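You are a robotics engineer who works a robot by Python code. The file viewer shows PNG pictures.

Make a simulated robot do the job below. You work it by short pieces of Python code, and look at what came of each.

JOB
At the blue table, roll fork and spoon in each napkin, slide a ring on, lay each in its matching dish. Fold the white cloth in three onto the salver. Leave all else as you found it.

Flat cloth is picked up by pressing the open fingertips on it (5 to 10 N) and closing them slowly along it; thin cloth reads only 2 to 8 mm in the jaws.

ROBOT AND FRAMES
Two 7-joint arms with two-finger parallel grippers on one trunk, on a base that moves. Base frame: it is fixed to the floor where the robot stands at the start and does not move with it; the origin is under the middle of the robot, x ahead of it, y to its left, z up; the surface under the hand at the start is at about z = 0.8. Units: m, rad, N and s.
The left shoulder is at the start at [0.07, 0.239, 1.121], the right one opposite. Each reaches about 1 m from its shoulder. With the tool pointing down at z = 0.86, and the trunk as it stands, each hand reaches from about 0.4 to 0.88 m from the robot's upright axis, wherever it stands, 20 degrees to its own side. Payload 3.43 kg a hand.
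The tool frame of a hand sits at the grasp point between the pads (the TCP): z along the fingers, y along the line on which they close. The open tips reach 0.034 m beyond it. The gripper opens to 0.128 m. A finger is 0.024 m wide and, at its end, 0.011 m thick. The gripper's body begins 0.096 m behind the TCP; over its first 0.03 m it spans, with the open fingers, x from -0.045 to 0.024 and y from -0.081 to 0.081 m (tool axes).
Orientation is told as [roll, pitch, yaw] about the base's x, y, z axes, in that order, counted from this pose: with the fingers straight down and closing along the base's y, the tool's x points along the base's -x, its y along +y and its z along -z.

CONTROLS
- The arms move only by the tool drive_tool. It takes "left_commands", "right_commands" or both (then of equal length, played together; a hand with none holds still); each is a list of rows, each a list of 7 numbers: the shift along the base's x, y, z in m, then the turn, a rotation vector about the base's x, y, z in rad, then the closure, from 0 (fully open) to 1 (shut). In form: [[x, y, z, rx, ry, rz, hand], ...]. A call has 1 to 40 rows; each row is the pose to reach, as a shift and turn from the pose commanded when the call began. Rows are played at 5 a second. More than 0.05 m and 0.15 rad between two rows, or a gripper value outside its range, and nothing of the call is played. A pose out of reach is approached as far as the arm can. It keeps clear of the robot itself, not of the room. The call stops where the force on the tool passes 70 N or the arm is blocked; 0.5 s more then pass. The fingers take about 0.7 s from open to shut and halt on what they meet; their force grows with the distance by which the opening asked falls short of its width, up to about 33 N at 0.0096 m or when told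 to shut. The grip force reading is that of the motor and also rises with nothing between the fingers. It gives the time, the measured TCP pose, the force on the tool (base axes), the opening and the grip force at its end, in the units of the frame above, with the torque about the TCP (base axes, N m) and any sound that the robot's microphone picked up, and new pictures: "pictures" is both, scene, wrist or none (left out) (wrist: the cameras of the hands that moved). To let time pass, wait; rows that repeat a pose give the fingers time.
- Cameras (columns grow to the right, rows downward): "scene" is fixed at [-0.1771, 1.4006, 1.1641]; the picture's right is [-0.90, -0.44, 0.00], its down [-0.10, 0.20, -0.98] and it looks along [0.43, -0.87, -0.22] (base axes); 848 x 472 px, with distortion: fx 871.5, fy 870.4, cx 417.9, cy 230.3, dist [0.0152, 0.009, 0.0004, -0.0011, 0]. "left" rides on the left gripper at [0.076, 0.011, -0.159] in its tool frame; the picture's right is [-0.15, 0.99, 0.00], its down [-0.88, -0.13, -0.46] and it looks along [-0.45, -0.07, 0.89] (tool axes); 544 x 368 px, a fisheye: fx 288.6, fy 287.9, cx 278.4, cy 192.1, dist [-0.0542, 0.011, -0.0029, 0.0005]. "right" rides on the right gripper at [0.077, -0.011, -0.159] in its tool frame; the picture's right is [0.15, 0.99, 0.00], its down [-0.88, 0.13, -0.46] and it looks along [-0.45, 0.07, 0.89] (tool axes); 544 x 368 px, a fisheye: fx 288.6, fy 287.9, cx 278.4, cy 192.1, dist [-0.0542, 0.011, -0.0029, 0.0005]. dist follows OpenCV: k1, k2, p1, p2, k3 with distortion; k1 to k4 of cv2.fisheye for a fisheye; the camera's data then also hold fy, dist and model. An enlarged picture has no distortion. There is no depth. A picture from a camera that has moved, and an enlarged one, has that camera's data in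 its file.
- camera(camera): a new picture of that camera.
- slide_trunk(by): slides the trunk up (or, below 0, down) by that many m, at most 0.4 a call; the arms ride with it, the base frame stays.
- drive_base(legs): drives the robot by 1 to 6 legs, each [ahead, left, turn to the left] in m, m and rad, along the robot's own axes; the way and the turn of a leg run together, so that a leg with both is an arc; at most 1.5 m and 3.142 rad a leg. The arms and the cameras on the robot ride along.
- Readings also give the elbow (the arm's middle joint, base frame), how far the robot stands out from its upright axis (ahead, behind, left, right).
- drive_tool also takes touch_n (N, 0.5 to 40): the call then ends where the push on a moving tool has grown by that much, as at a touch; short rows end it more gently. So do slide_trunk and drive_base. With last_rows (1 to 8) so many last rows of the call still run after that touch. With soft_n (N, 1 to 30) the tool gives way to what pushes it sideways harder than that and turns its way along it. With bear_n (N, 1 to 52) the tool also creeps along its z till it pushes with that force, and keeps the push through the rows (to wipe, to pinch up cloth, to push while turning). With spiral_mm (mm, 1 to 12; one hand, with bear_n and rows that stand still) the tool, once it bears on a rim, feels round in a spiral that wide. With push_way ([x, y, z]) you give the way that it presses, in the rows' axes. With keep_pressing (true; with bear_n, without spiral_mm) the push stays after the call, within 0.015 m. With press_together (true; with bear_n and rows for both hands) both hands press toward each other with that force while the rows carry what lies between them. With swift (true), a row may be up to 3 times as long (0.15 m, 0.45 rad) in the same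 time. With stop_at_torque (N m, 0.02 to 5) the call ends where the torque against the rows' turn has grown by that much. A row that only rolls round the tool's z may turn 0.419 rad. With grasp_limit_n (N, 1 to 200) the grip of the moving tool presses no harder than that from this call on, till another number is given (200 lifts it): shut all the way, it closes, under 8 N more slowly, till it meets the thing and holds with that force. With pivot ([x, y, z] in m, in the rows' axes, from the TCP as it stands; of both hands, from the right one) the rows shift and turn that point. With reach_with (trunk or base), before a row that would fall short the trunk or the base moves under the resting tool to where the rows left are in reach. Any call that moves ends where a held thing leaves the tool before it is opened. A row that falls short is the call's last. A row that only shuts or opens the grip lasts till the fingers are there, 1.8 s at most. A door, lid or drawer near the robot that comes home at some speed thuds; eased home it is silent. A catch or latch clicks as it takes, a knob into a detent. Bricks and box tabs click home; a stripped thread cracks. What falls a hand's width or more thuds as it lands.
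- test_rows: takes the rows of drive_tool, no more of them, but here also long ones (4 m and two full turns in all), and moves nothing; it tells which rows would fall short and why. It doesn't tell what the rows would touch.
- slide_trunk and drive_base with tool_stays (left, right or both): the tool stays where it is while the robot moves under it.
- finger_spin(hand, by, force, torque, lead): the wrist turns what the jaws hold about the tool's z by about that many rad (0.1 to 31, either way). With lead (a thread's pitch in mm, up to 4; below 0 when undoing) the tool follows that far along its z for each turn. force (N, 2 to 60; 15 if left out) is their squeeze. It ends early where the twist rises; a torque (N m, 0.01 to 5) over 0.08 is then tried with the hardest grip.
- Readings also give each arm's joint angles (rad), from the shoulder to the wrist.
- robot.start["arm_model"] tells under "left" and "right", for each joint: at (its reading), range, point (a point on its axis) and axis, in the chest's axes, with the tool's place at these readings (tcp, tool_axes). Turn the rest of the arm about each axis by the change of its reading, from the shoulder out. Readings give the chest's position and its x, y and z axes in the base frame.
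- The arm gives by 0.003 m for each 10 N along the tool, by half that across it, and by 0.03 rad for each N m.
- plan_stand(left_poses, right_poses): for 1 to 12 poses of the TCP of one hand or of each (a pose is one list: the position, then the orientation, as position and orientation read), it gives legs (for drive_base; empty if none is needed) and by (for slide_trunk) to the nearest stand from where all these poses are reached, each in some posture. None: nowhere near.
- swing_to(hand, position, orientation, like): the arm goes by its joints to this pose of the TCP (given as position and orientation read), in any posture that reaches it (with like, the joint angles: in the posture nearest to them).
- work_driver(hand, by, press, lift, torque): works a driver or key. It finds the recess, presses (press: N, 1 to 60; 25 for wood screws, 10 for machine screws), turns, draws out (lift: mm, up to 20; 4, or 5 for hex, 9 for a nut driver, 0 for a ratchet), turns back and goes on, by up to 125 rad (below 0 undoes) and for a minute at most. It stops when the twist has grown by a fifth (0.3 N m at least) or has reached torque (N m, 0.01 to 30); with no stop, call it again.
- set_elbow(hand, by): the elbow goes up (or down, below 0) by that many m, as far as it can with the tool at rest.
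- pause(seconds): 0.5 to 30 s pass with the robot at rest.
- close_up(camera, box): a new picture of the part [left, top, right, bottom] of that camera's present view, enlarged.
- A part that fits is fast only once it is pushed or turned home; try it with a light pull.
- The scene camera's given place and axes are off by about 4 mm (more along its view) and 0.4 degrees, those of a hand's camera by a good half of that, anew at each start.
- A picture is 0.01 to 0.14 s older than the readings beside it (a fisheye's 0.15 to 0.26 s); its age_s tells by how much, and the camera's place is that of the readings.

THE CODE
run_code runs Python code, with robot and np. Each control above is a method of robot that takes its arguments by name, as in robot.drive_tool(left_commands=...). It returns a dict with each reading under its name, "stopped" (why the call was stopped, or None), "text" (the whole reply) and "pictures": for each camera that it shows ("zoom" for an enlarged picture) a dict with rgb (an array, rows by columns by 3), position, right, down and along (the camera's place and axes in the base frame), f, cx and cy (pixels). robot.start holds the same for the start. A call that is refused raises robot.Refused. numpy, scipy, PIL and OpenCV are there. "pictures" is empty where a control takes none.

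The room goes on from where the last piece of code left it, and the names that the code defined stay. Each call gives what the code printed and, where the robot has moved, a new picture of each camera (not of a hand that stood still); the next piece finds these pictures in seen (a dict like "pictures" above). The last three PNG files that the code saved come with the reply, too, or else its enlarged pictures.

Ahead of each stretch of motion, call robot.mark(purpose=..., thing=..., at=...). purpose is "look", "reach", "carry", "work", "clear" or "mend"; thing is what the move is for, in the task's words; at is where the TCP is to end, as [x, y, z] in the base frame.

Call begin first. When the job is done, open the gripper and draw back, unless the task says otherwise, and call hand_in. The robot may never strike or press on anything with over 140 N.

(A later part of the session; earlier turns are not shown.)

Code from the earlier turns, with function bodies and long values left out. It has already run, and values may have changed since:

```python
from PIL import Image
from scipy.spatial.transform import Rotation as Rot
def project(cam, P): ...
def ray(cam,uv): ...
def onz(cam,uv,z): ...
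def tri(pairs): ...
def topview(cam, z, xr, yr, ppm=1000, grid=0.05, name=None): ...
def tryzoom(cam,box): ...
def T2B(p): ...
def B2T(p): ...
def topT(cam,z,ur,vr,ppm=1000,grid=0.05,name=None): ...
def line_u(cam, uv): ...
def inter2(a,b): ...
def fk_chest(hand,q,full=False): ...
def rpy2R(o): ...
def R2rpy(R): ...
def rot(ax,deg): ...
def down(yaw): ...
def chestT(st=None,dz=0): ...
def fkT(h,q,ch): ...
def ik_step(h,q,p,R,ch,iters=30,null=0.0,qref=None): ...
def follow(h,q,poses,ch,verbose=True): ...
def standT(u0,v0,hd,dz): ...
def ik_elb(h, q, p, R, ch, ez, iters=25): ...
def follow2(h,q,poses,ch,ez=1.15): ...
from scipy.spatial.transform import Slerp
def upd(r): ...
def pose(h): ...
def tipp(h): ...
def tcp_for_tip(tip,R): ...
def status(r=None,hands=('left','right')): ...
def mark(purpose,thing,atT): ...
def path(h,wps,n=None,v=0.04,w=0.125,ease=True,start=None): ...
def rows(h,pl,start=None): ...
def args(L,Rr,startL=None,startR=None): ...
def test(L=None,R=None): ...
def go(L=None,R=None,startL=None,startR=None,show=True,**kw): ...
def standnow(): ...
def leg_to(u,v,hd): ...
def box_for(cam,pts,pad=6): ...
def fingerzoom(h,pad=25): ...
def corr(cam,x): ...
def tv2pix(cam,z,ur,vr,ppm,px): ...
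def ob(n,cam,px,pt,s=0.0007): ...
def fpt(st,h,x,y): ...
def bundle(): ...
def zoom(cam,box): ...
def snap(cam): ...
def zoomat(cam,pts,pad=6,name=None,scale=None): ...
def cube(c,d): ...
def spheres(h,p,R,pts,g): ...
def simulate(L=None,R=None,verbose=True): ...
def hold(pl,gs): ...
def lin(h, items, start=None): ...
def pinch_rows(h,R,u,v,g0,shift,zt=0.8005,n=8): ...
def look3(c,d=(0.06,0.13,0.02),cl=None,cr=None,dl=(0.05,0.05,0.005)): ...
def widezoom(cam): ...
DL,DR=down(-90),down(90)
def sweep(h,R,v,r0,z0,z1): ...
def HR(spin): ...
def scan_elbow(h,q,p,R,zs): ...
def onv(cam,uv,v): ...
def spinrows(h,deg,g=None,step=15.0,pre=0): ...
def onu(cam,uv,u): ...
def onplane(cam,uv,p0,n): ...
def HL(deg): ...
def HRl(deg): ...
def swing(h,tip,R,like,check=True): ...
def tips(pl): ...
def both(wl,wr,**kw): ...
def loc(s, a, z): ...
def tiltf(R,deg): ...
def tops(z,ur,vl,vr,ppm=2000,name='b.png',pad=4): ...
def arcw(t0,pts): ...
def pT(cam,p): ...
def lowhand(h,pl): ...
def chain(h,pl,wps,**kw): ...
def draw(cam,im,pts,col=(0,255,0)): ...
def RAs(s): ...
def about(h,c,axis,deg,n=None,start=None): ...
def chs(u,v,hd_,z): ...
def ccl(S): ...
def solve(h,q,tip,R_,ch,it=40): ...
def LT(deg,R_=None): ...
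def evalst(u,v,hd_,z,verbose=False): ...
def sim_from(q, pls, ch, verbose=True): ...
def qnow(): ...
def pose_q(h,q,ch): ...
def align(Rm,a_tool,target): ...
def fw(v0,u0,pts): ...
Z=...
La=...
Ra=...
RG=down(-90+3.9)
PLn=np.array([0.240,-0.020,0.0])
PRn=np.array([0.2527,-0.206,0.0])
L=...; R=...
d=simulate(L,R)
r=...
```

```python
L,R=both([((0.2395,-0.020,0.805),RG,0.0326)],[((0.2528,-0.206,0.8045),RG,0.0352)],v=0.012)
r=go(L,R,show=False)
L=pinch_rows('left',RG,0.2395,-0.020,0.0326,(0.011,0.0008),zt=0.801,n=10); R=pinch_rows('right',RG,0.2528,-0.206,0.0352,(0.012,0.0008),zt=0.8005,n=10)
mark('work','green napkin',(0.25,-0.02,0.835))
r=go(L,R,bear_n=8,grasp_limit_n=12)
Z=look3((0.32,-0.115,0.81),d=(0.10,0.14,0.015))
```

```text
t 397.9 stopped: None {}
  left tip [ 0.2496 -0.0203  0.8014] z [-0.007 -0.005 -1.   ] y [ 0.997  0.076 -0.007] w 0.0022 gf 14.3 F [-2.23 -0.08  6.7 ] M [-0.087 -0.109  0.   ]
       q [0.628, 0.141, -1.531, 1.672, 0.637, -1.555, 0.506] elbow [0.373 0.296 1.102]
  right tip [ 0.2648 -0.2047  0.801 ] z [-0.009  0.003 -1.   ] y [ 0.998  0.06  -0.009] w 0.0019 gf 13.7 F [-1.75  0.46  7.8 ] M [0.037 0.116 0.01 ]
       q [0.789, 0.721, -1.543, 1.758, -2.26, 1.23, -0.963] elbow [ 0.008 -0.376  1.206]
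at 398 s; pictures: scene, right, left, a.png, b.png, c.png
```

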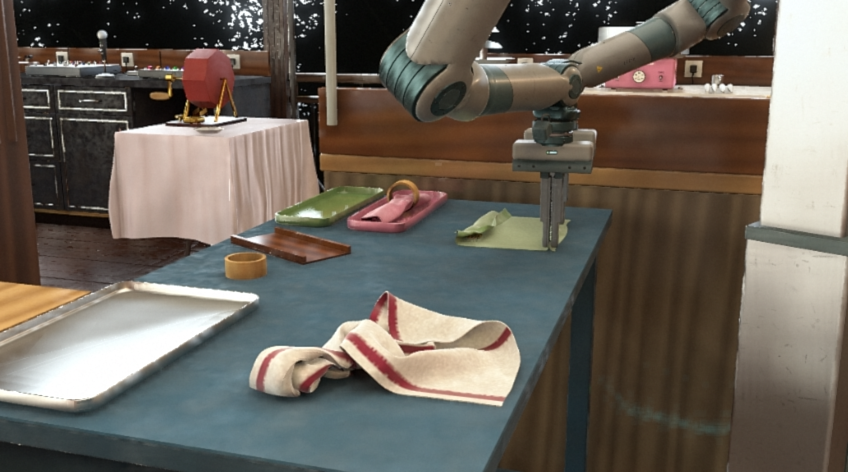

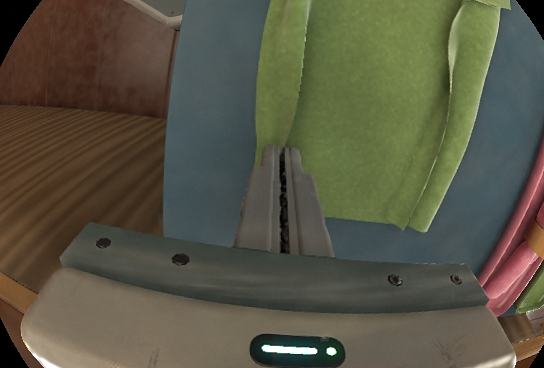

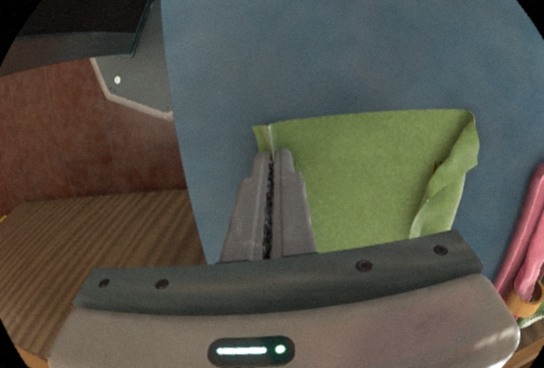

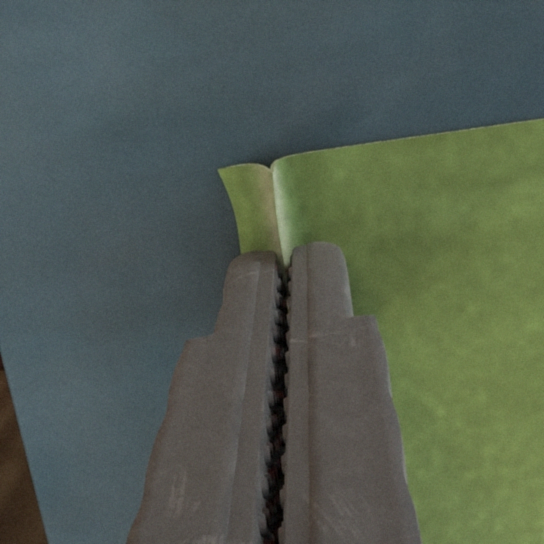

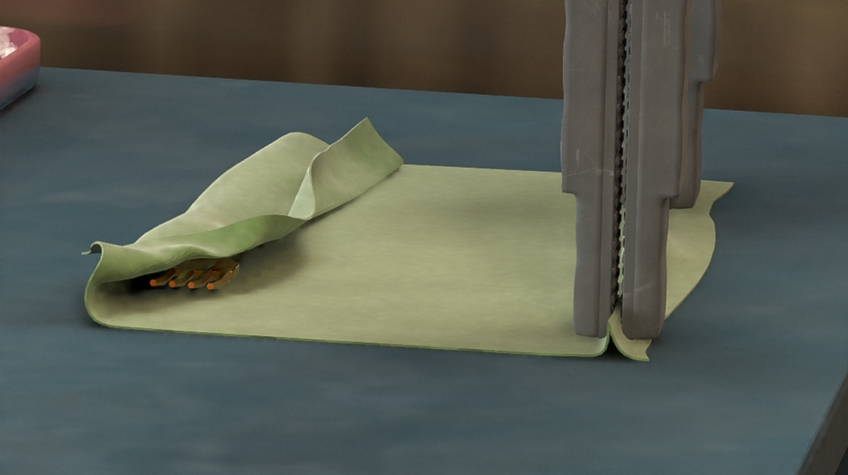

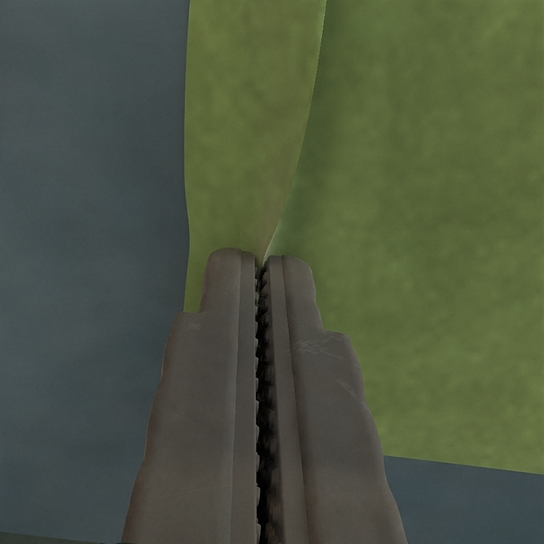

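```python
Zs=tops(0.808,(0.32,0.44),(-0.10,0.05),(-0.25,-0.04),ppm=2400,name='a.png')
for px in [(153,284),(212,286),(85,298),(100,325)]: print(np.round(onv(Z['scene'],px,-0.018 if px[0]>120 else 0.024)[0],4))
```

```text
[ 0.3945 -0.018   0.806 ]
[ 0.3758 -0.018   0.8068]
[0.405  0.024  0.8104]
[0.4002 0.024  0.8024]
at 398 s; pictures: a.png
```

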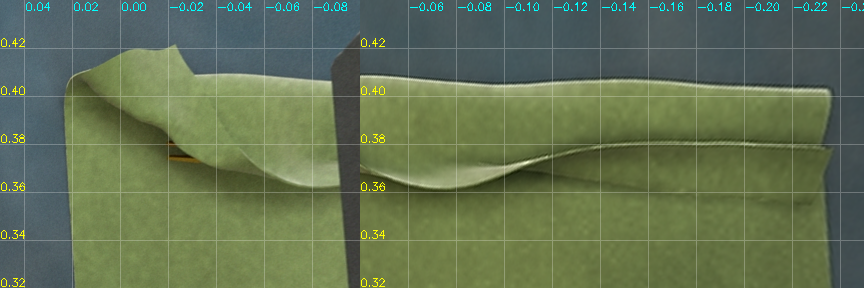

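```python
tl=tipp('left'); tr=tipp('right'); sd=rot('z',3.6)@np.array([1,0,0.])
pts_=[(0.015,0.83),(0.055,0.875),(0.112,0.896),(0.163,0.882),(0.19,0.856),(0.205,0.828)]
cl=(pose('left')[0]+np.array([0.001,0,-0.002]),RG); cr=(pose('right')[0]+np.array([0.001,0,-0.0024]),RG)
wl=[((tl[0]+sd[0]*a,tl[1]+sd[1]*a,z),RG,0.0) for a,z in pts_]
wr=[((tr[0]+sd[0]*a*0.965,tr[1]+0.0005+sd[1]*a,z),RG,0.0) for a,z in pts_]
L,R=both(wl,wr,v=0.02)
print(np.round(np.linalg.norm(tips(L)-tips(R),axis=1),4),np.linalg.norm(tl-tr)); print(np.round(tips(L)[-1],3),np.round(tips(R)[-1],3))
r=test(L,R); d=simulate(L,R)
if 'every row' in r['text'] and min(d)>0.025:
    mark('work','green napkin',L[-1][0])
    r=go(L,R,startL=cl,startR=cr)
    Zs=tops(0.810,(0.33,0.50),(-0.07,0.05),(-0.25,-0.04),ppm=2400,name='a.png')
    z=zoomat('scene',cube((0.41,-0.105,0.815),(0.06,0.14,0.02)),name='b.png')
```

```text
[0.1849 0.1846 0.1844 0.1844 0.1844 0.1844 0.1843 0.1843 0.1842 0.1842 0.1842 0.1841 0.1841 0.1841 0.1841 0.1841] 0.1850225441809406
[ 0.454 -0.007  0.828] [ 0.462 -0.191  0.828]
TEST 16 16 every row is in reach
arm-arm min 0.033 at row 13, end 0.033; counter 0.072; lowest link z {'left': np.float64(0.922), 'right': np.float64(0.922)}
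   left [ 0.85  0.29 -1.44  1.46  0.89 -1.4   0.15] elbow [0.46 0.32 1.17]
   right [ 0.97  0.34 -1.5   1.19 -2.06  1.26 -1.21] elbow [ 0.16 -0.3   1.22]
t 402.3 stopped: None {}
  left tip [ 0.4539 -0.0064  0.8265] z [-0.005 -0.002 -1.   ] y [ 0.997  0.076 -0.005] w 0.0019 gf 13.0 F [-0.61  0.7  -0.3 ] M [-0.109 -0.125 -0.01 ]
       q [0.801, 0.291, -1.374, 1.475, 0.848, -1.449, 0.143] elbow [0.449 0.329 1.161]
  right tip [ 0.4616 -0.1906  0.8277] z [ 0.  0. -1.] y [0.998 0.06  0.   ] w 0.0019 gf 14.2 F [-0.21 -0.07  0.2 ] M [0.021 0.007 0.04 ]
       q [0.963, 0.354, -1.478, 1.229, -2.082, 1.272, -1.19] elbow [ 0.159 -0.297  1.215]
at 402 s; pictures: scene, right, left, a.png, b.png
```

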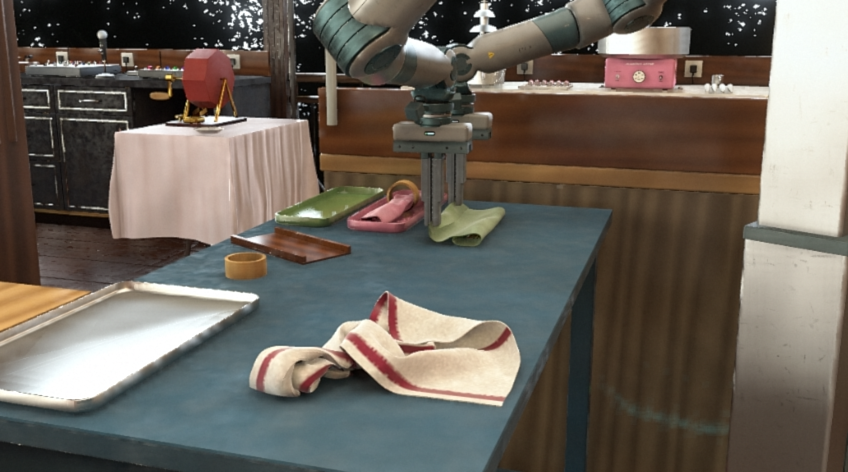

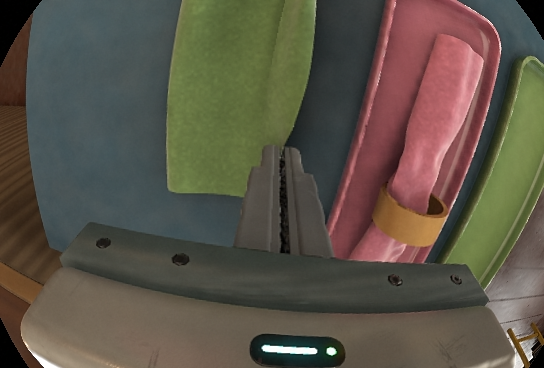

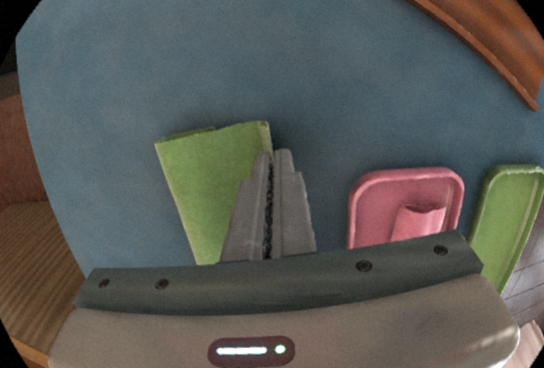

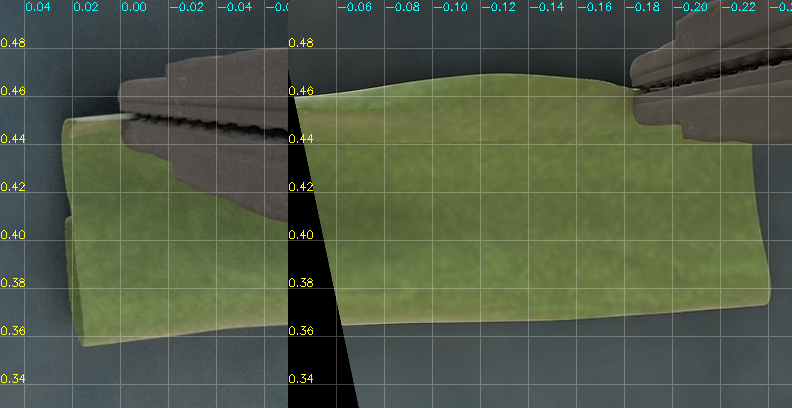

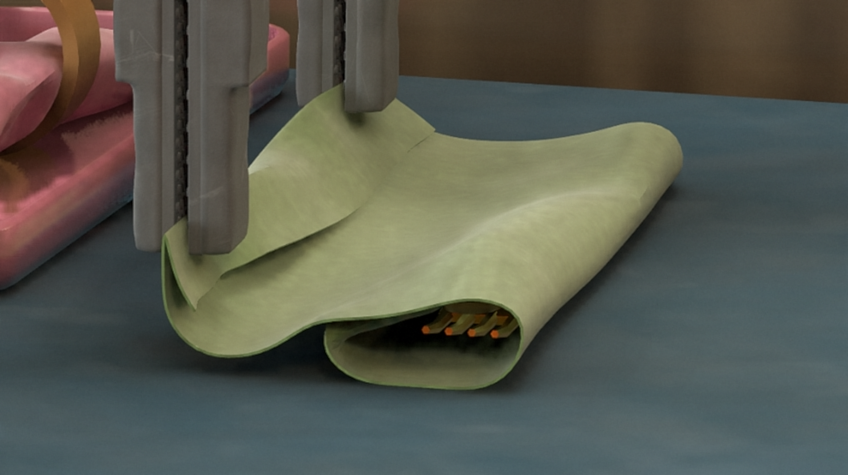

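```python
qRh=np.array([0.64,0.15,-0.68,0.98,-1.04,1.24,0.0]); qLv=np.array([1.26,0.52,-1.48,1.64,1.3,-1.53,-0.33])
def dist(Sa,Sb): return (np.linalg.norm(Sa[:,None,:3]-Sb[None,:,:3],axis=2)-Sa[:,None,3]-Sb[None,:,3]).min()
def evalW(st,z,B,verbose=False):
    ch=chs(*st,z); B=np.array(B); o=[]
    ql,el,Sl,pl_=solve('left',qLv,B+[0,0,-0.015],DL,ch)
    ql2,el2,Sl2,_=solve('left',ql,B+[0.013,0,-0.008],LT(60),ch)
    q=qRh; rollS=np.array([[B[0],B[1]+x,B[2],0.025] for x in np.linspace(-0.135,0.125,8)])
    for nm,tip,R_ in [('pre',B+[-0.03,-0.17,0],HR(88)),('clamp',B+[0,-0.02,0],HR(88)),('s180',B+[0,-0.02,0],HR(180)),('s255',B+[0,-0.02,0],HR(255)),('out',B+[0,-0.17,0],HR(180)),('up',(0.62,0.24,0.92),rot('u',25)@DL),('ring',(0.655,0.293,0.808),DL)]:
        q,e,S,pts=solve('right',q,tip,R_,ch); o.append(e)
        if verbose: print(nm,np.round(q,2),'err %.3f counter %.3f'%(e,ccl(S)),'low %.3f'%(S[:18,2]-S[:18,3]).min(),np.round(pts[3],2))
    if verbose: print('left',np.round(ql,2),np.round(ql2,2))
    return np.round([el,el2],3),np.round(o,3),round(dist(S,Sl),3),round(dist(S,Sl2),3),round(dist(S,rollS),3)
for st in [(-0.04,0.27,0),(-0.04,0.25,8),(-0.06,0.30,5),(-0.02,0.22,5)]:
    for z in (1.33,1.38):
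        for B in [(0.45,0.38,0.98),(0.48,0.42,0.98)]:
            print(st,z,B,*evalW(st,z,B))
```

```text
(-0.04, 0.27, 0) 1.33 (0.45, 0.38, 0.98) [0. 0.] [0. 0. 0. 0. 0. 0. 0.] 0.074 0.116 0.085
(-0.04, 0.27, 0) 1.33 (0.48, 0.42, 0.98) [0. 0.] [0. 0. 0. 0. 0. 0. 0.] 0.083 0.123 0.055
(-0.04, 0.27, 0) 1.38 (0.45, 0.38, 0.98) [0. 0.] [0. 0. 0. 0. 0. 0. 0.] 0.069 0.116 0.085
(-0.04, 0.27, 0) 1.38 (0.48, 0.42, 0.98) [0. 0.] [0. 0. 0. 0. 0. 0. 0.] 0.083 0.123 0.055
(-0.04, 0.25, 8) 1.33 (0.45, 0.38, 0.98) [0. 0.] [0. 0. 0. 0. 0. 0. 0.] 0.08 0.116 0.085
(-0.04, 0.25, 8) 1.33 (0.48, 0.42, 0.98) [0. 0.] [0. 0. 0. 0. 0. 0. 0.] 0.083 0.123 0.055
(-0.04, 0.25, 8) 1.38 (0.45, 0.38, 0.98) [0. 0.] [0. 0. 0. 0. 0. 0. 0.] 0.076 0.116 0.085
(-0.04, 0.25, 8) 1.38 (0.48, 0.42, 0.98) [0. 0.] [0. 0. 0. 0. 0. 0. 0.] 0.083 0.123 0.055
(-0.06, 0.3, 5) 1.33 (0.45, 0.38, 0.98) [0. 0.] [0. 0. 0. 0. 0. 0. 0.] 0.074 0.116 0.085
(-0.06, 0.3, 5) 1.33 (0.48, 0.42, 0.98) [0. 0.] [0. 0. 0. 0. 0. 0. 0.] 0.083 0.123 0.055
(-0.06, 0.3, 5) 1.38 (0.45, 0.38, 0.98) [0. 0.] [0. 0. 0. 0. 0. 0. 0.] 0.07 0.116 0.085
(-0.06, 0.3, 5) 1.38 (0.48, 0.42, 0.98) [0. 0.] [0. 0. 0. 0. 0. 0. 0.] 0.083 0.123 0.055
(-0.02, 0.22, 5) 1.33 (0.45, 0.38, 0.98) [0.    0.005] [0. 0. 0. 0. 0. 0. 0.] 0.081 0.116 0.085
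(-0.02, 0.22, 5) 1.33 (0.48, 0.42, 0.98) [0. 0.] [0. 0. 0. 0. 0. 0. 0.] 0.083 0.123 0.055
(-0.02, 0.22, 5) 1.38 (0.45, 0.38, 0.98) [0. 0.] [0. 0. 0. 0. 0. 0. 0.] 0.077 0.116 0.085
(-0.02, 0.22, 5) 1.38 (0.48, 0.42, 0.98) [0. 0.] [0. 0. 0. 0. 0. 0. 0.] 0.083 0.123 0.055
at 402 s; pictures: none, as the robot has not moved
```

```python
tl=tipp('left'); tr=tipp('right')
La=lin('left',[(tl+[0.003,0.0002,-0.002],RG,0.0),(tl+[0.006,0.0004,-0.005],None,0.0),(tl+[0.007,0.0004,-0.006],None,0.012),(tl+[0.009,0.0005,-0.005],None,0.02),(tl+[0.011,0.0006,0.004],None,0.022)])
Ra=lin('right',[(tr+[0.004,0.0003,-0.002],RG,0.0),(tr+[0.008,0.0006,-0.005],None,0.0),(tr+[0.009,0.0006,-0.006],None,0.012),(tr+[0.011,0.0007,-0.005],None,0.02),(tr+[0.013,0.0008,0.004],None,0.022)])
GG=down(-90+2.8)
R=chain('right',Ra,[((0.47,-0.19,0.87),None,0.025),((0.39,-0.205,0.97),down(-100),0.04),((0.25,-0.2,1.10),down(-118),0.056)])
L=chain('left',La,[((0.462,-0.006,0.865),None,0.03,3),((0.44,-0.02,0.885),GG,0.05,5),((0.39,-0.09,0.87),GG,0.068,6)],n=len(R)-5+2)
r=test(L,R); d=simulate(L,R); print(np.round(d,3))
```

```text
TEST 18 16 every row is in reach
arm-arm min 0.033 at row 6, end 0.093; counter 0.115; lowest link z {'left': np.float64(0.935), 'right': np.float64(0.936)}
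   left [ 0.89  0.11 -1.45  1.44  0.89 -1.51  0.27] elbow [0.44 0.24 1.18]
   right [ 1.26  0.89 -1.44  2.3  -1.79  1.62 -0.18] elbow [ 0.02 -0.44  1.36]
[0.034 0.034 0.034 0.034 0.034 0.035 0.033 0.035 0.042 0.052 0.061 0.075 0.093 0.112 0.126 0.115 0.101 0.093]
at 402 s; pictures: scene
```

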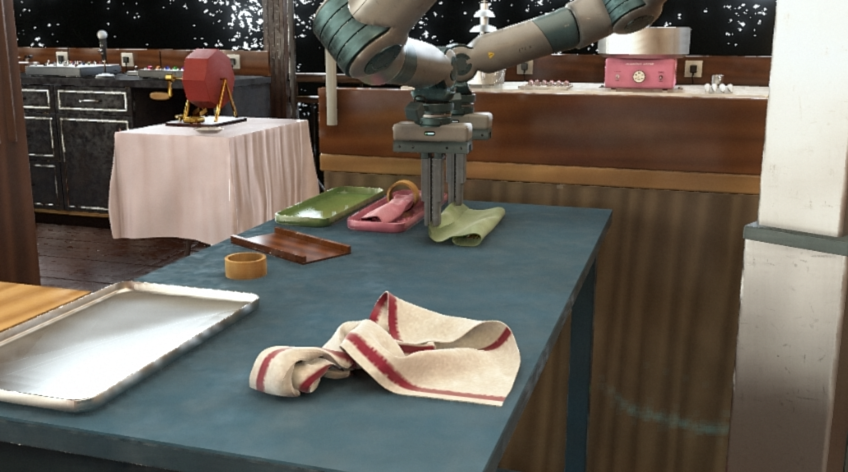

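```python
if 'every row' in r['text'] and min(d)>0.025:
    mark('reach','green napkin with fork and spoon',(0.389,-0.101,0.837))
    r=go(L,R)
    Zs=tops(0.812,(0.33,0.50),(-0.16,0.05),None,ppm=2400,name='a.png')
    z=zoomat('scene',cube((0.41,-0.105,0.815),(0.06,0.14,0.02)),name='b.png')
```

```text
t 406.3 stopped: None {}
  left tip [ 0.3897 -0.0906  0.8699] z [-0.     0.002 -1.   ] y [0.999 0.05  0.   ] w 0.0684 gf 0.1 F [-0.13  0.52 -0.7 ] M [-0.086 -0.038 -0.02 ]
       q [0.85, 0.099, -1.393, 1.445, 0.845, -1.557, 0.248] elbow [0.429 0.246 1.168]
  right tip [ 0.2491 -0.2013  1.0998] z [-0.005  0.005 -1.   ] y [ 0.884 -0.467 -0.007] w 0.0559 gf 0.0 F [ 0.68 -0.2   0.1 ] M [0.063 0.153 0.03 ]
       q [1.117, 0.874, -1.253, 2.302, -1.806, 1.731, -0.209] elbow [ 0.009 -0.434  1.326]
at 406 s; pictures: scene, right, left, a.png, b.png
```

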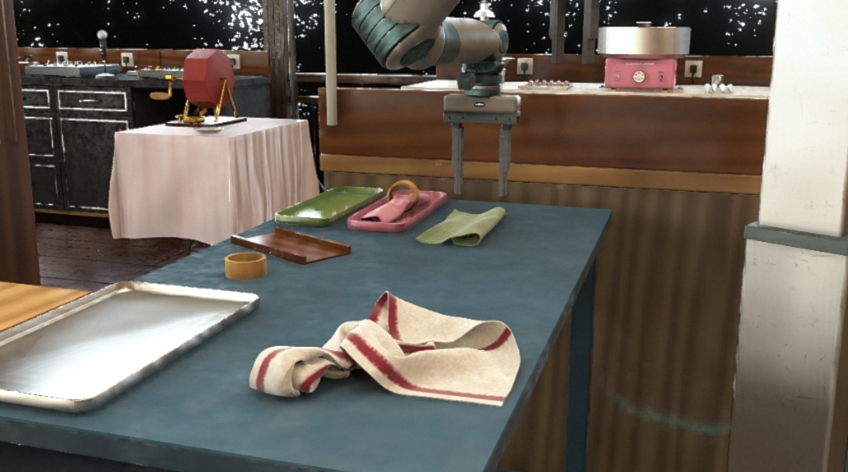

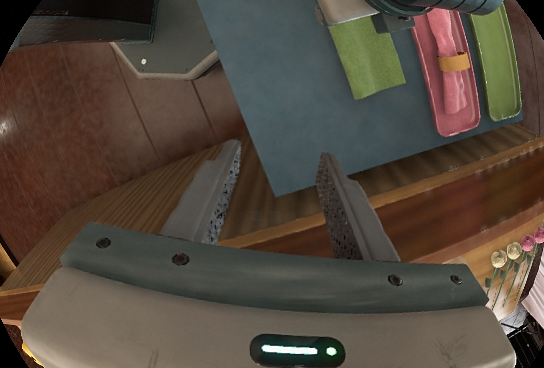

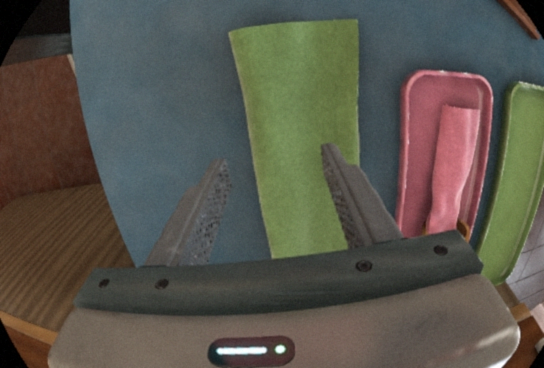

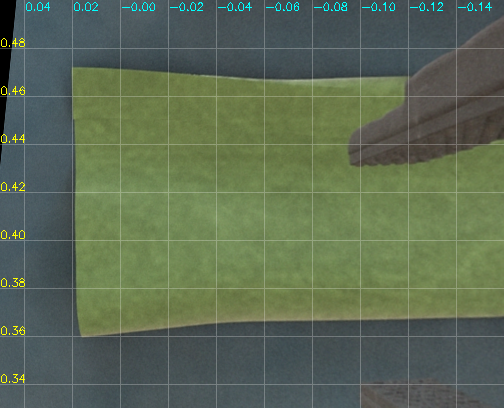

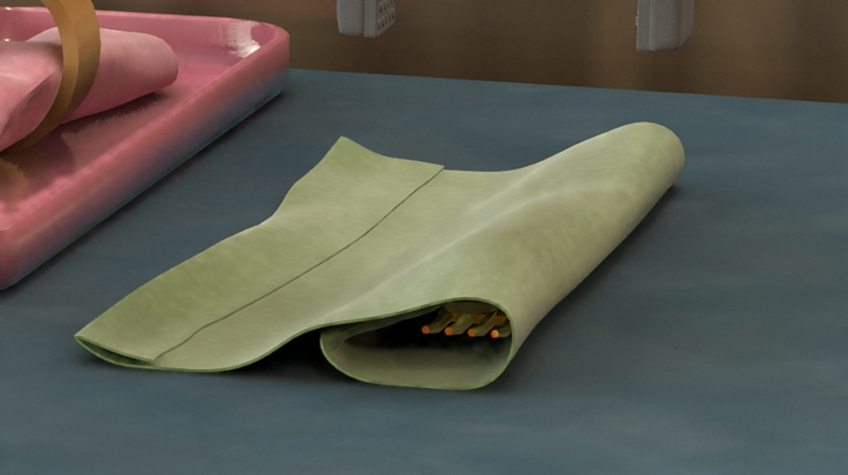

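```python
L=path('left',[((0.389,-0.099,0.84),GG,0.068),((0.389,-0.101,0.8028),GG,0.066,3)],v=0.02)
L=hold(L,[0.066,0.052,0.040,0.028,0.016,0.0,0.0])
r=test(L,None); d=simulate(L,None)
if 'every row' in r['text'] and min(d)>0.03:
    r=go(L,None,grasp_limit_n=25)
    zl=zoomat('left',cube((0.40,-0.045,0.81),(0.07,0.07,0.01)),name='a.png')
    z=zoomat('scene',cube((0.41,-0.105,0.815),(0.06,0.14,0.02)),name='b.png')
```

```text
TEST 14 0 every row is in reach
arm-arm min 0.095 at row 0, end 0.102; counter 0.149; lowest link z {'left': np.float64(0.917), 'right': np.float64(1.213)}
   left [ 0.79  0.04 -1.42  1.23  0.8  -1.4   0.16] elbow [0.4  0.23 1.15]
   right [ 1.27  0.89 -1.44  2.29 -1.78  1.62 -0.19] elbow [ 0.02 -0.45  1.36]
t 410.3 stopped: None {}
  left tip [ 0.3889 -0.101   0.8029] z [ 0.002  0.002 -1.   ] y [0.999 0.043 0.002] w 0.0141 gf 25.9 F [-0.51  0.68 -0.1 ] M [-0.074 -0.09   0.   ]
       q [0.791, 0.037, -1.421, 1.239, 0.792, -1.417, 0.161] elbow [0.401 0.231 1.149]
at 410 s; pictures: scene, left, a.png, b.png
```

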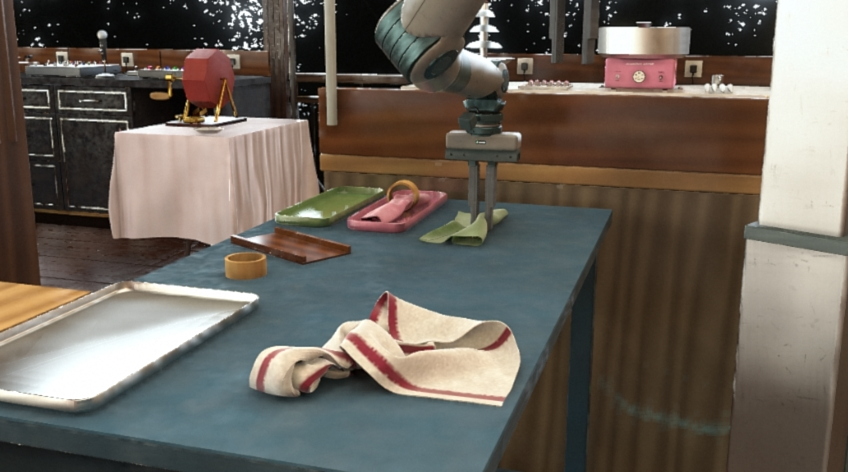

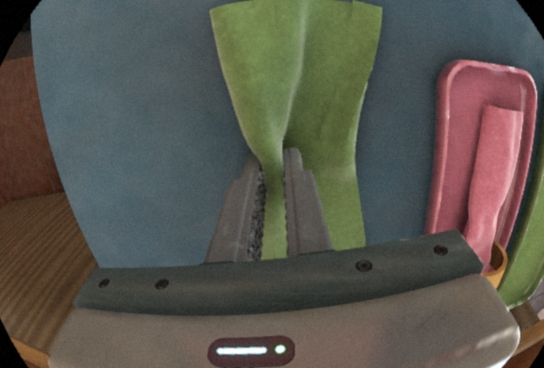

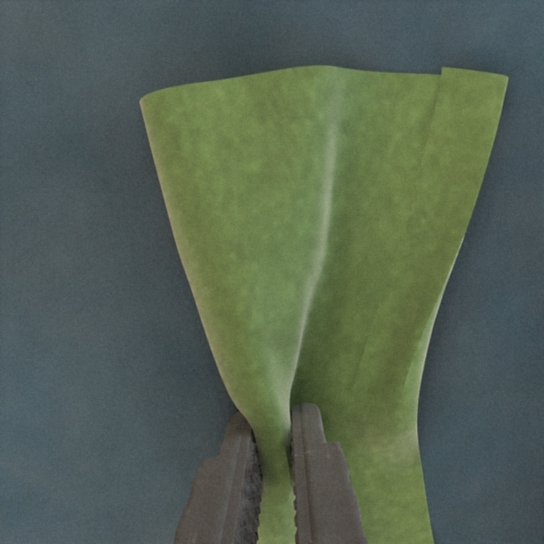

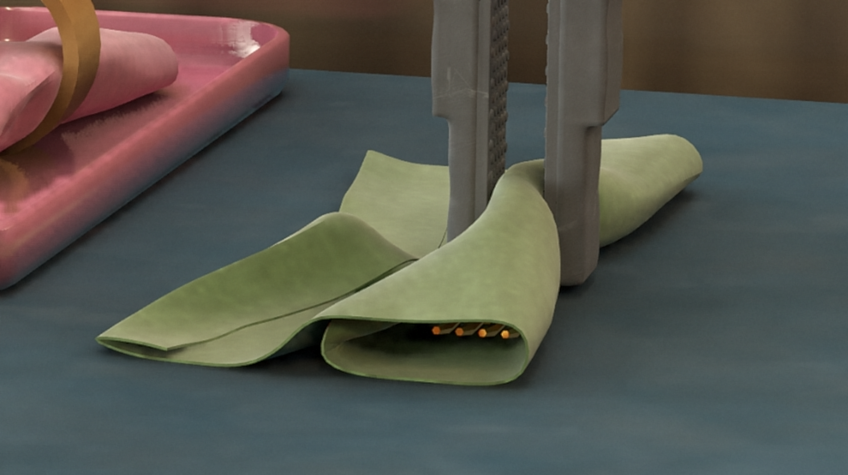

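```python
L=path('left',[((0.390,-0.099,0.825),GG,0.0),((0.394,-0.085,0.862),GG,0.0)],v=0.015)
r=test(L,None)
if 'every row' in r['text']:
    mark('carry','green napkin with fork and spoon',(0.45,0.38,1.0))
    r=go(L,None)
    zl=zoomat('left',cube((0.40,-0.025,0.855),(0.06,0.07,0.01)),name='a.png')
    z=zoomat('scene',cube((0.40,-0.09,0.84),(0.06,0.14,0.045)),name='b.png')
    z=zoomat('right',cube((0.40,-0.16,0.85),(0.06,0.08,0.03)),name='c.png')
```

```text
TEST 6 0 every row is in reach
t 412.4 stopped: None {}
  left tip [ 0.3943 -0.0849  0.8624] z [ 0.002  0.002 -1.   ] y [0.999 0.052 0.002] w 0.0141 gf 25.7 F [-0.52 -0.13 -2.2 ] M [ 0.015 -0.103 -0.01 ]
       q [0.843, 0.112, -1.396, 1.44, 0.841, -1.541, 0.241] elbow [0.429 0.252 1.167]
at 412 s; pictures: scene, left, a.png, b.png, c.png
```

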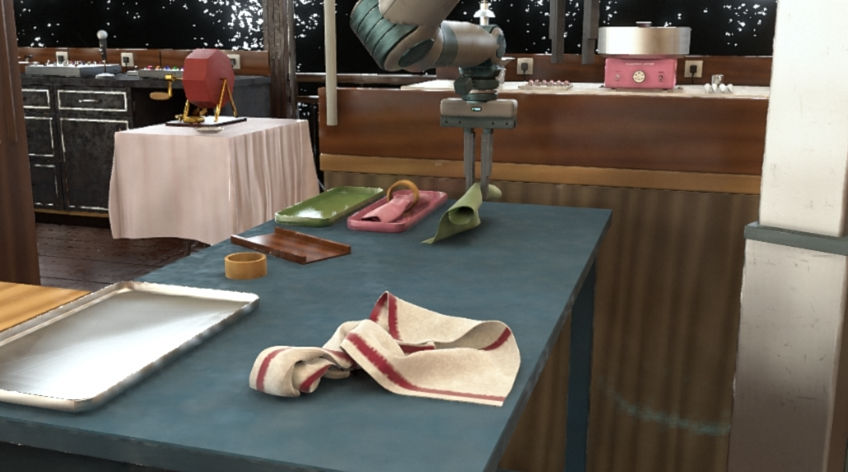

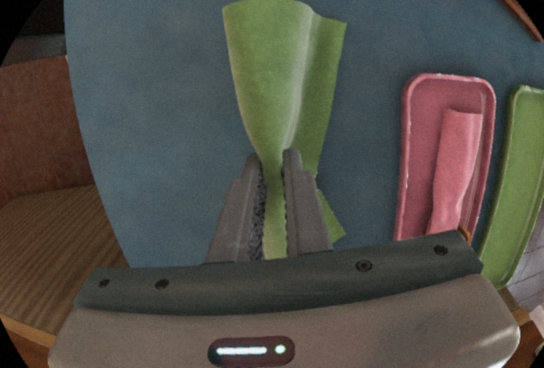

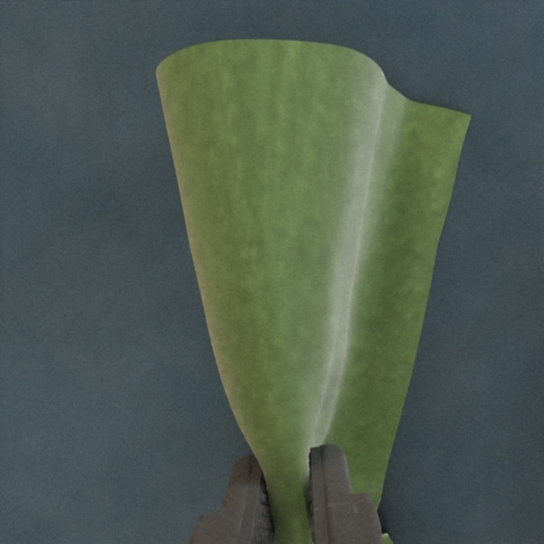

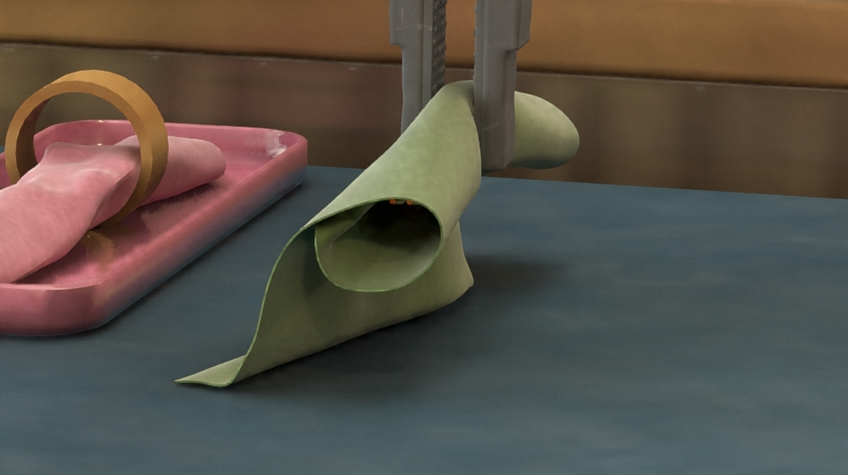

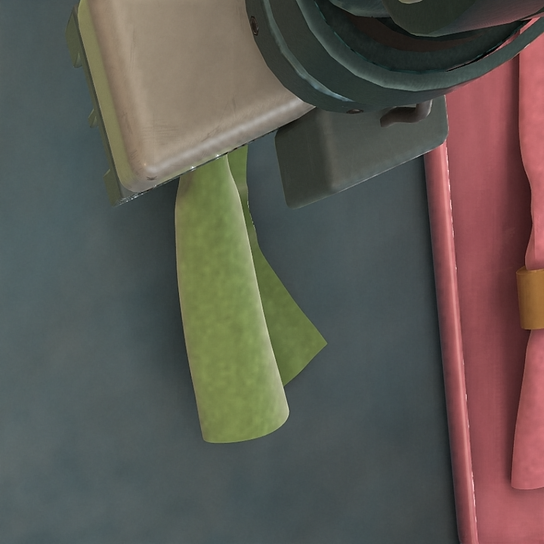

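```python
SW=(-0.04,0.25,5.0); s0=standnow(); dth=s0[2]-SW[2]
BW=np.array([0.45,0.38,0.975])
Bnow=np.array([s0[0],s0[1],0])+rot('z',dth)@(BW-np.array([SW[0],SW[1],0])); print(Bnow)
L=path('left',[((0.41,-0.04,0.925),down(-96),0.0),(Bnow,down(-90+1.5+dth),0.0)],v=0.025,w=0.07)
r=test(L,None); d=simulate(L,None)
if 'every row' in r['text'] and min(d)>0.03:
    r=go(L,None)
    r=upd(robot.drive_base(legs=[leg_to(*SW)])); status(r); print(standnow())
    if r['stopped'] is None:
        r=upd(robot.slide_trunk(by=-0.10,tool_stays='left')); status(r); print(chestT()[1])
    z=zoomat('scene',cube(tipp('left')+[0,0,-0.03],(0.06,0.14,0.07)),name='b.png')
```

```text
[0.4441 0.0561 0.975 ]
TEST 11 0 every row is in reach
arm-arm min 0.105 at row 0, end 0.175; counter 0.149; lowest link z {'left': np.float64(0.986), 'right': np.float64(1.213)}
   left [ 1.07  0.51 -1.49  1.93  1.1  -1.56 -0.23] elbow [0.52 0.38 1.26]
   right [ 1.24  0.89 -1.41  2.29 -1.79  1.63 -0.19] elbow [ 0.02 -0.45  1.36]
t 415.1 stopped: None {}
  left tip [0.4447 0.0576 0.9746] z [-0.003 -0.001 -1.   ] y [ 0.853 -0.522 -0.002] w 0.0141 gf 25.5 F [-1.02 -0.05 -1.7 ] M [ 0.011 -0.204  0.01 ]
       q [0.988, 0.497, -1.388, 1.939, 1.056, -1.642, -0.26] elbow [0.51  0.392 1.238]
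t 423.4 stopped: None {}
  left tip [0.4476 0.3841 0.9746] z [-0.002 -0.002 -1.   ] y [ 0.999  0.034 -0.002] w 0.0141 gf 25.4 F [-0.55  0.38 -1.9 ] M [-0.075 -0.1   -0.01 ]
       q [0.988, 0.496, -1.388, 1.939, 1.056, -1.644, -0.258] elbow [0.319 0.7   1.237]
  right tip [0.4266 0.0617 1.0997] z [-0.007  0.001 -1.   ] y [ 0.995  0.097 -0.007] w 0.0559 gf 0.0 F [ 0.28 -0.14 -0.2 ] M [0.012 0.079 0.04 ]
       q [1.117, 0.876, -1.253, 2.3, -1.808, 1.73, -0.211] elbow [ 0.353 -0.265  1.327]
(np.float64(-0.04073095205131249), np.float64(0.24691447820043622), np.float64(5.471746943499362))
t 425.7 stopped: None {}
  left tip [0.4475 0.3849 0.9749] z [ 0.    -0.002 -1.   ] y [0.999 0.034 0.   ] w 0.0141 gf 25.4 F [-1.02 -0.05 -1.7 ] M [ 0.032 -0.197 -0.02 ]
       q [1.115, 0.497, -1.293, 2.047, 1.23, -1.787, -0.176] elbow [0.344 0.703 1.185]
  right tip [0.4266 0.0625 1.0007] z [-0.007 -0.001 -1.   ] y [ 0.995  0.097 -0.007] w 0.0559 gf 0.1 F [ 0.41  0.04 -0.1 ] M [-0.027  0.095  0.03 ]
       q [1.117, 0.874, -1.251, 2.3, -1.808, 1.731, -0.211] elbow [ 0.353 -0.265  1.227]
[-0.0344  0.2477  1.3484]
at 426 s; pictures: scene, right, left, b.png
```

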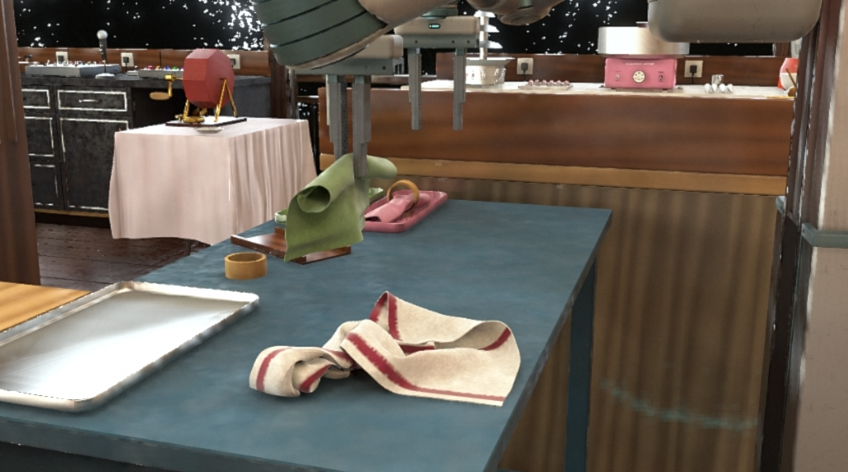

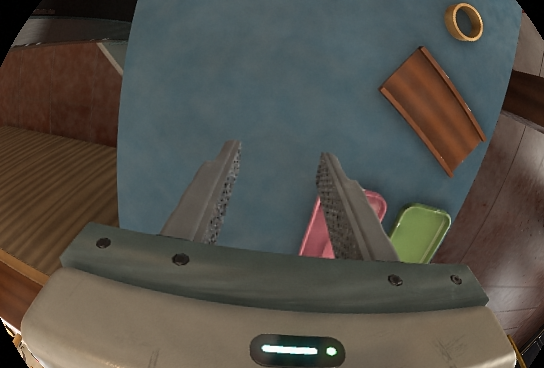

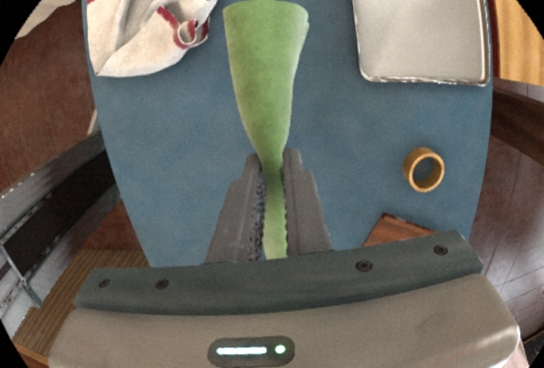

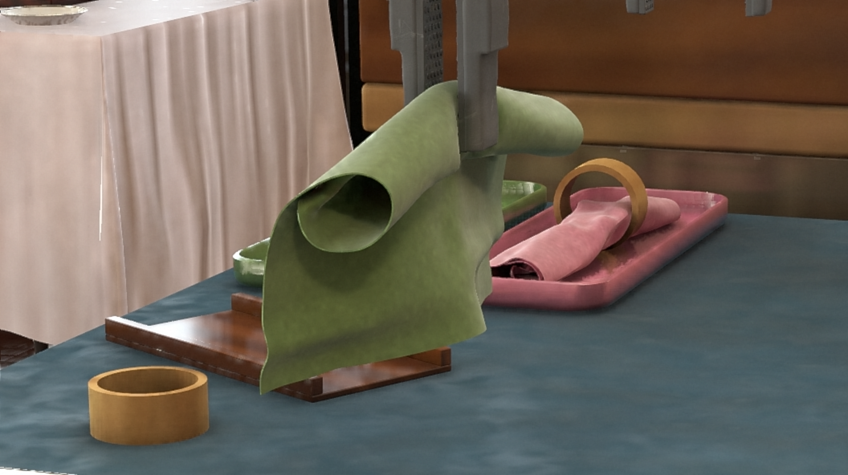

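```python
YA=rot('z',2.0); ax=YA@np.array([0,1,0.])
tl=tipp('left'); ZA=tl[2]+0.005
R=path('right',[((0.422,0.20,ZA),RAs(88),0.056)])
print(lowhand('right',R))
r=test(None,R); d=simulate(None,R)
R2=chain('right',R,[((0.449,tl[1]-0.018,ZA),RAs(88),0.056)])
for s in (250,260,268):
    R3=chain('right',R2,[(None,RAs(170),None),(None,RAs(s),None)])
    sim_from(qnow(),{'right':R3},chestT())
```

```text
[0.999 0.995 0.99  0.985 0.98  0.975 0.971 0.966 0.962 0.958 0.955 0.951 0.949 0.941 0.929 0.918 0.909 0.903 0.898]
TEST 0 19 every row is in reach
arm-arm min 0.167 at row 18, end 0.167; counter 0.024; lowest link z {'left': np.float64(1.089), 'right': np.float64(0.885)}
   left [ 1.3   0.53 -1.52  2.04  1.32 -1.59 -0.13] elbow [0.36 0.71 1.25]
   right [ 0.22  0.82 -0.71  1.79 -0.68  0.87 -0.16] elbow [ 0.17 -0.28  1.05]
arms 0.003 counter R 0.024 L 0.705 {'left': np.float64(0.0), 'right': np.float64(0.0)}
    left [ 1.4   0.52 -1.66  2.05  1.36 -1.49 -0.09] elbow [0.37 0.71 1.28]
    right [ 0.18  0.26 -0.44  1.72 -1.37  1.05 -2.56] elbow [ 0.17 -0.07  0.94]
arms 0.003 counter R 0.024 L 0.705 {'left': np.float64(0.0), 'right': np.float64(0.0)}
    left [ 1.41  0.52 -1.66  2.05  1.36 -1.48 -0.09] elbow [0.37 0.71 1.28]
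    right [ 0.16  0.2  -0.35  1.72 -1.43  1.14 -2.72] elbow [ 0.16 -0.05  0.94]
arms 0.003 counter R 0.024 L 0.705 {'left': np.float64(0.0), 'right': np.float64(0.0)}
    left [ 1.41  0.52 -1.66  2.05  1.36 -1.48 -0.09] elbow [0.37 0.71 1.28]
    right [ 0.13  0.13 -0.27  1.72 -1.5   1.23 -2.85] elbow [ 0.15 -0.02  0.93]
at 426 s; pictures: scene
```

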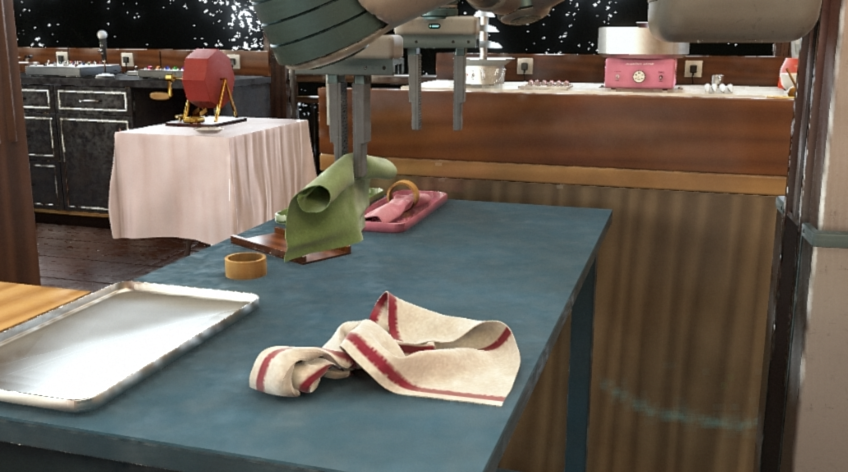

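```python
R0_=pose('right')[1]; Rmid=Slerp([0,1],Rot.from_matrix([R0_,RAs(88)]))(0.45).as_matrix()
R=path('right',[((0.395,0.205,0.995),Rmid,0.056),((0.392,0.275,ZA),RAs(88),0.056)])
r=test(None,R); d=simulate(None,R); print(np.round(d,3))
```

```text
TEST 0 19 every row is in reach
arm-arm min 0.104 at row 15, end 0.105; counter 0.062; lowest link z {'left': np.float64(1.089), 'right': np.float64(0.885)}
   left [ 1.3   0.53 -1.52  2.04  1.32 -1.59 -0.13] elbow [0.36 0.71 1.25]
   right [ 0.16  0.67 -0.67  1.89 -0.96  0.79  0.03] elbow [ 0.16 -0.23  1.01]
[0.167 0.159 0.153 0.15  0.152 0.156 0.162 0.153 0.143 0.134 0.126 0.119 0.113 0.109 0.106 0.104 0.104 0.105 0.105]
at 426 s; pictures: scene
```

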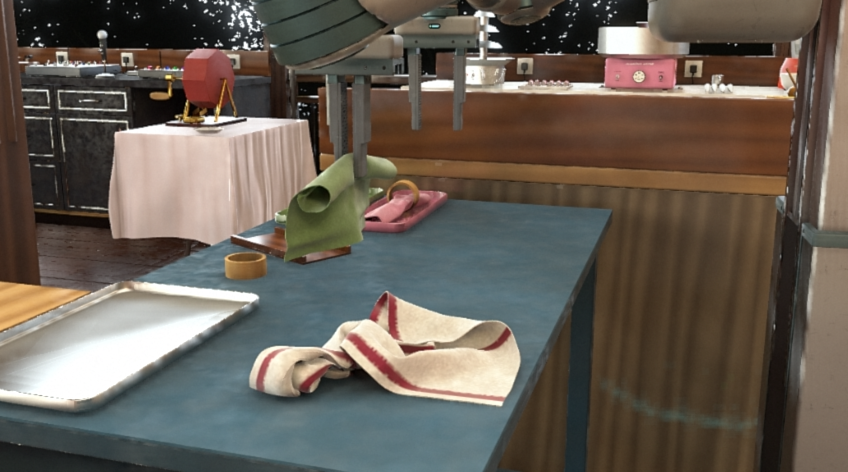

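```python
if 'every row' in r['text']:
    mark('reach','handles in the green napkin',(0.449,0.333,ZA))
    r=go(None,R)
    zr=zoomat('right',cube((0.45,0.26,0.975),(0.028,0.012,0.028)),pad=2)
    im=(255*(zr['rgb']/255.)**0.6).astype(np.uint8)
    im=draw(zr,im,[(0.451,0.289,0.975+0.005*k) for k in range(4)])
    im=draw(zr,im,[(u,0.247,0.98) for u in (0.43,0.44,0.45,0.46,0.47)],(0,200,255))
    Image.fromarray(im).save('a.png')
    zs=zoomat('scene',cube((0.45,0.33,0.975),(0.04,0.10,0.03)),pad=2)
    Image.fromarray(draw(zs,zs['rgb'],[(0.45,v,0.98) for v in (0.247,0.29,0.33,0.385)],(255,0,0))).save('b.png')
```

```text
t 430.0 stopped: None {}
  right tip [0.3921 0.2743 0.9789] z [-0.036  0.999  0.001] y [-0.035 -0.    -0.999] w 0.0559 gf 0.1 F [ 1.2  -0.08  2.1 ] M [-0.334 -0.002  0.32 ]
       q [0.204, 0.723, -0.764, 1.894, -0.857, 0.733, -0.047] elbow [ 0.169 -0.24   1.024]
at 430 s; pictures: scene, right, a.png, b.png
```

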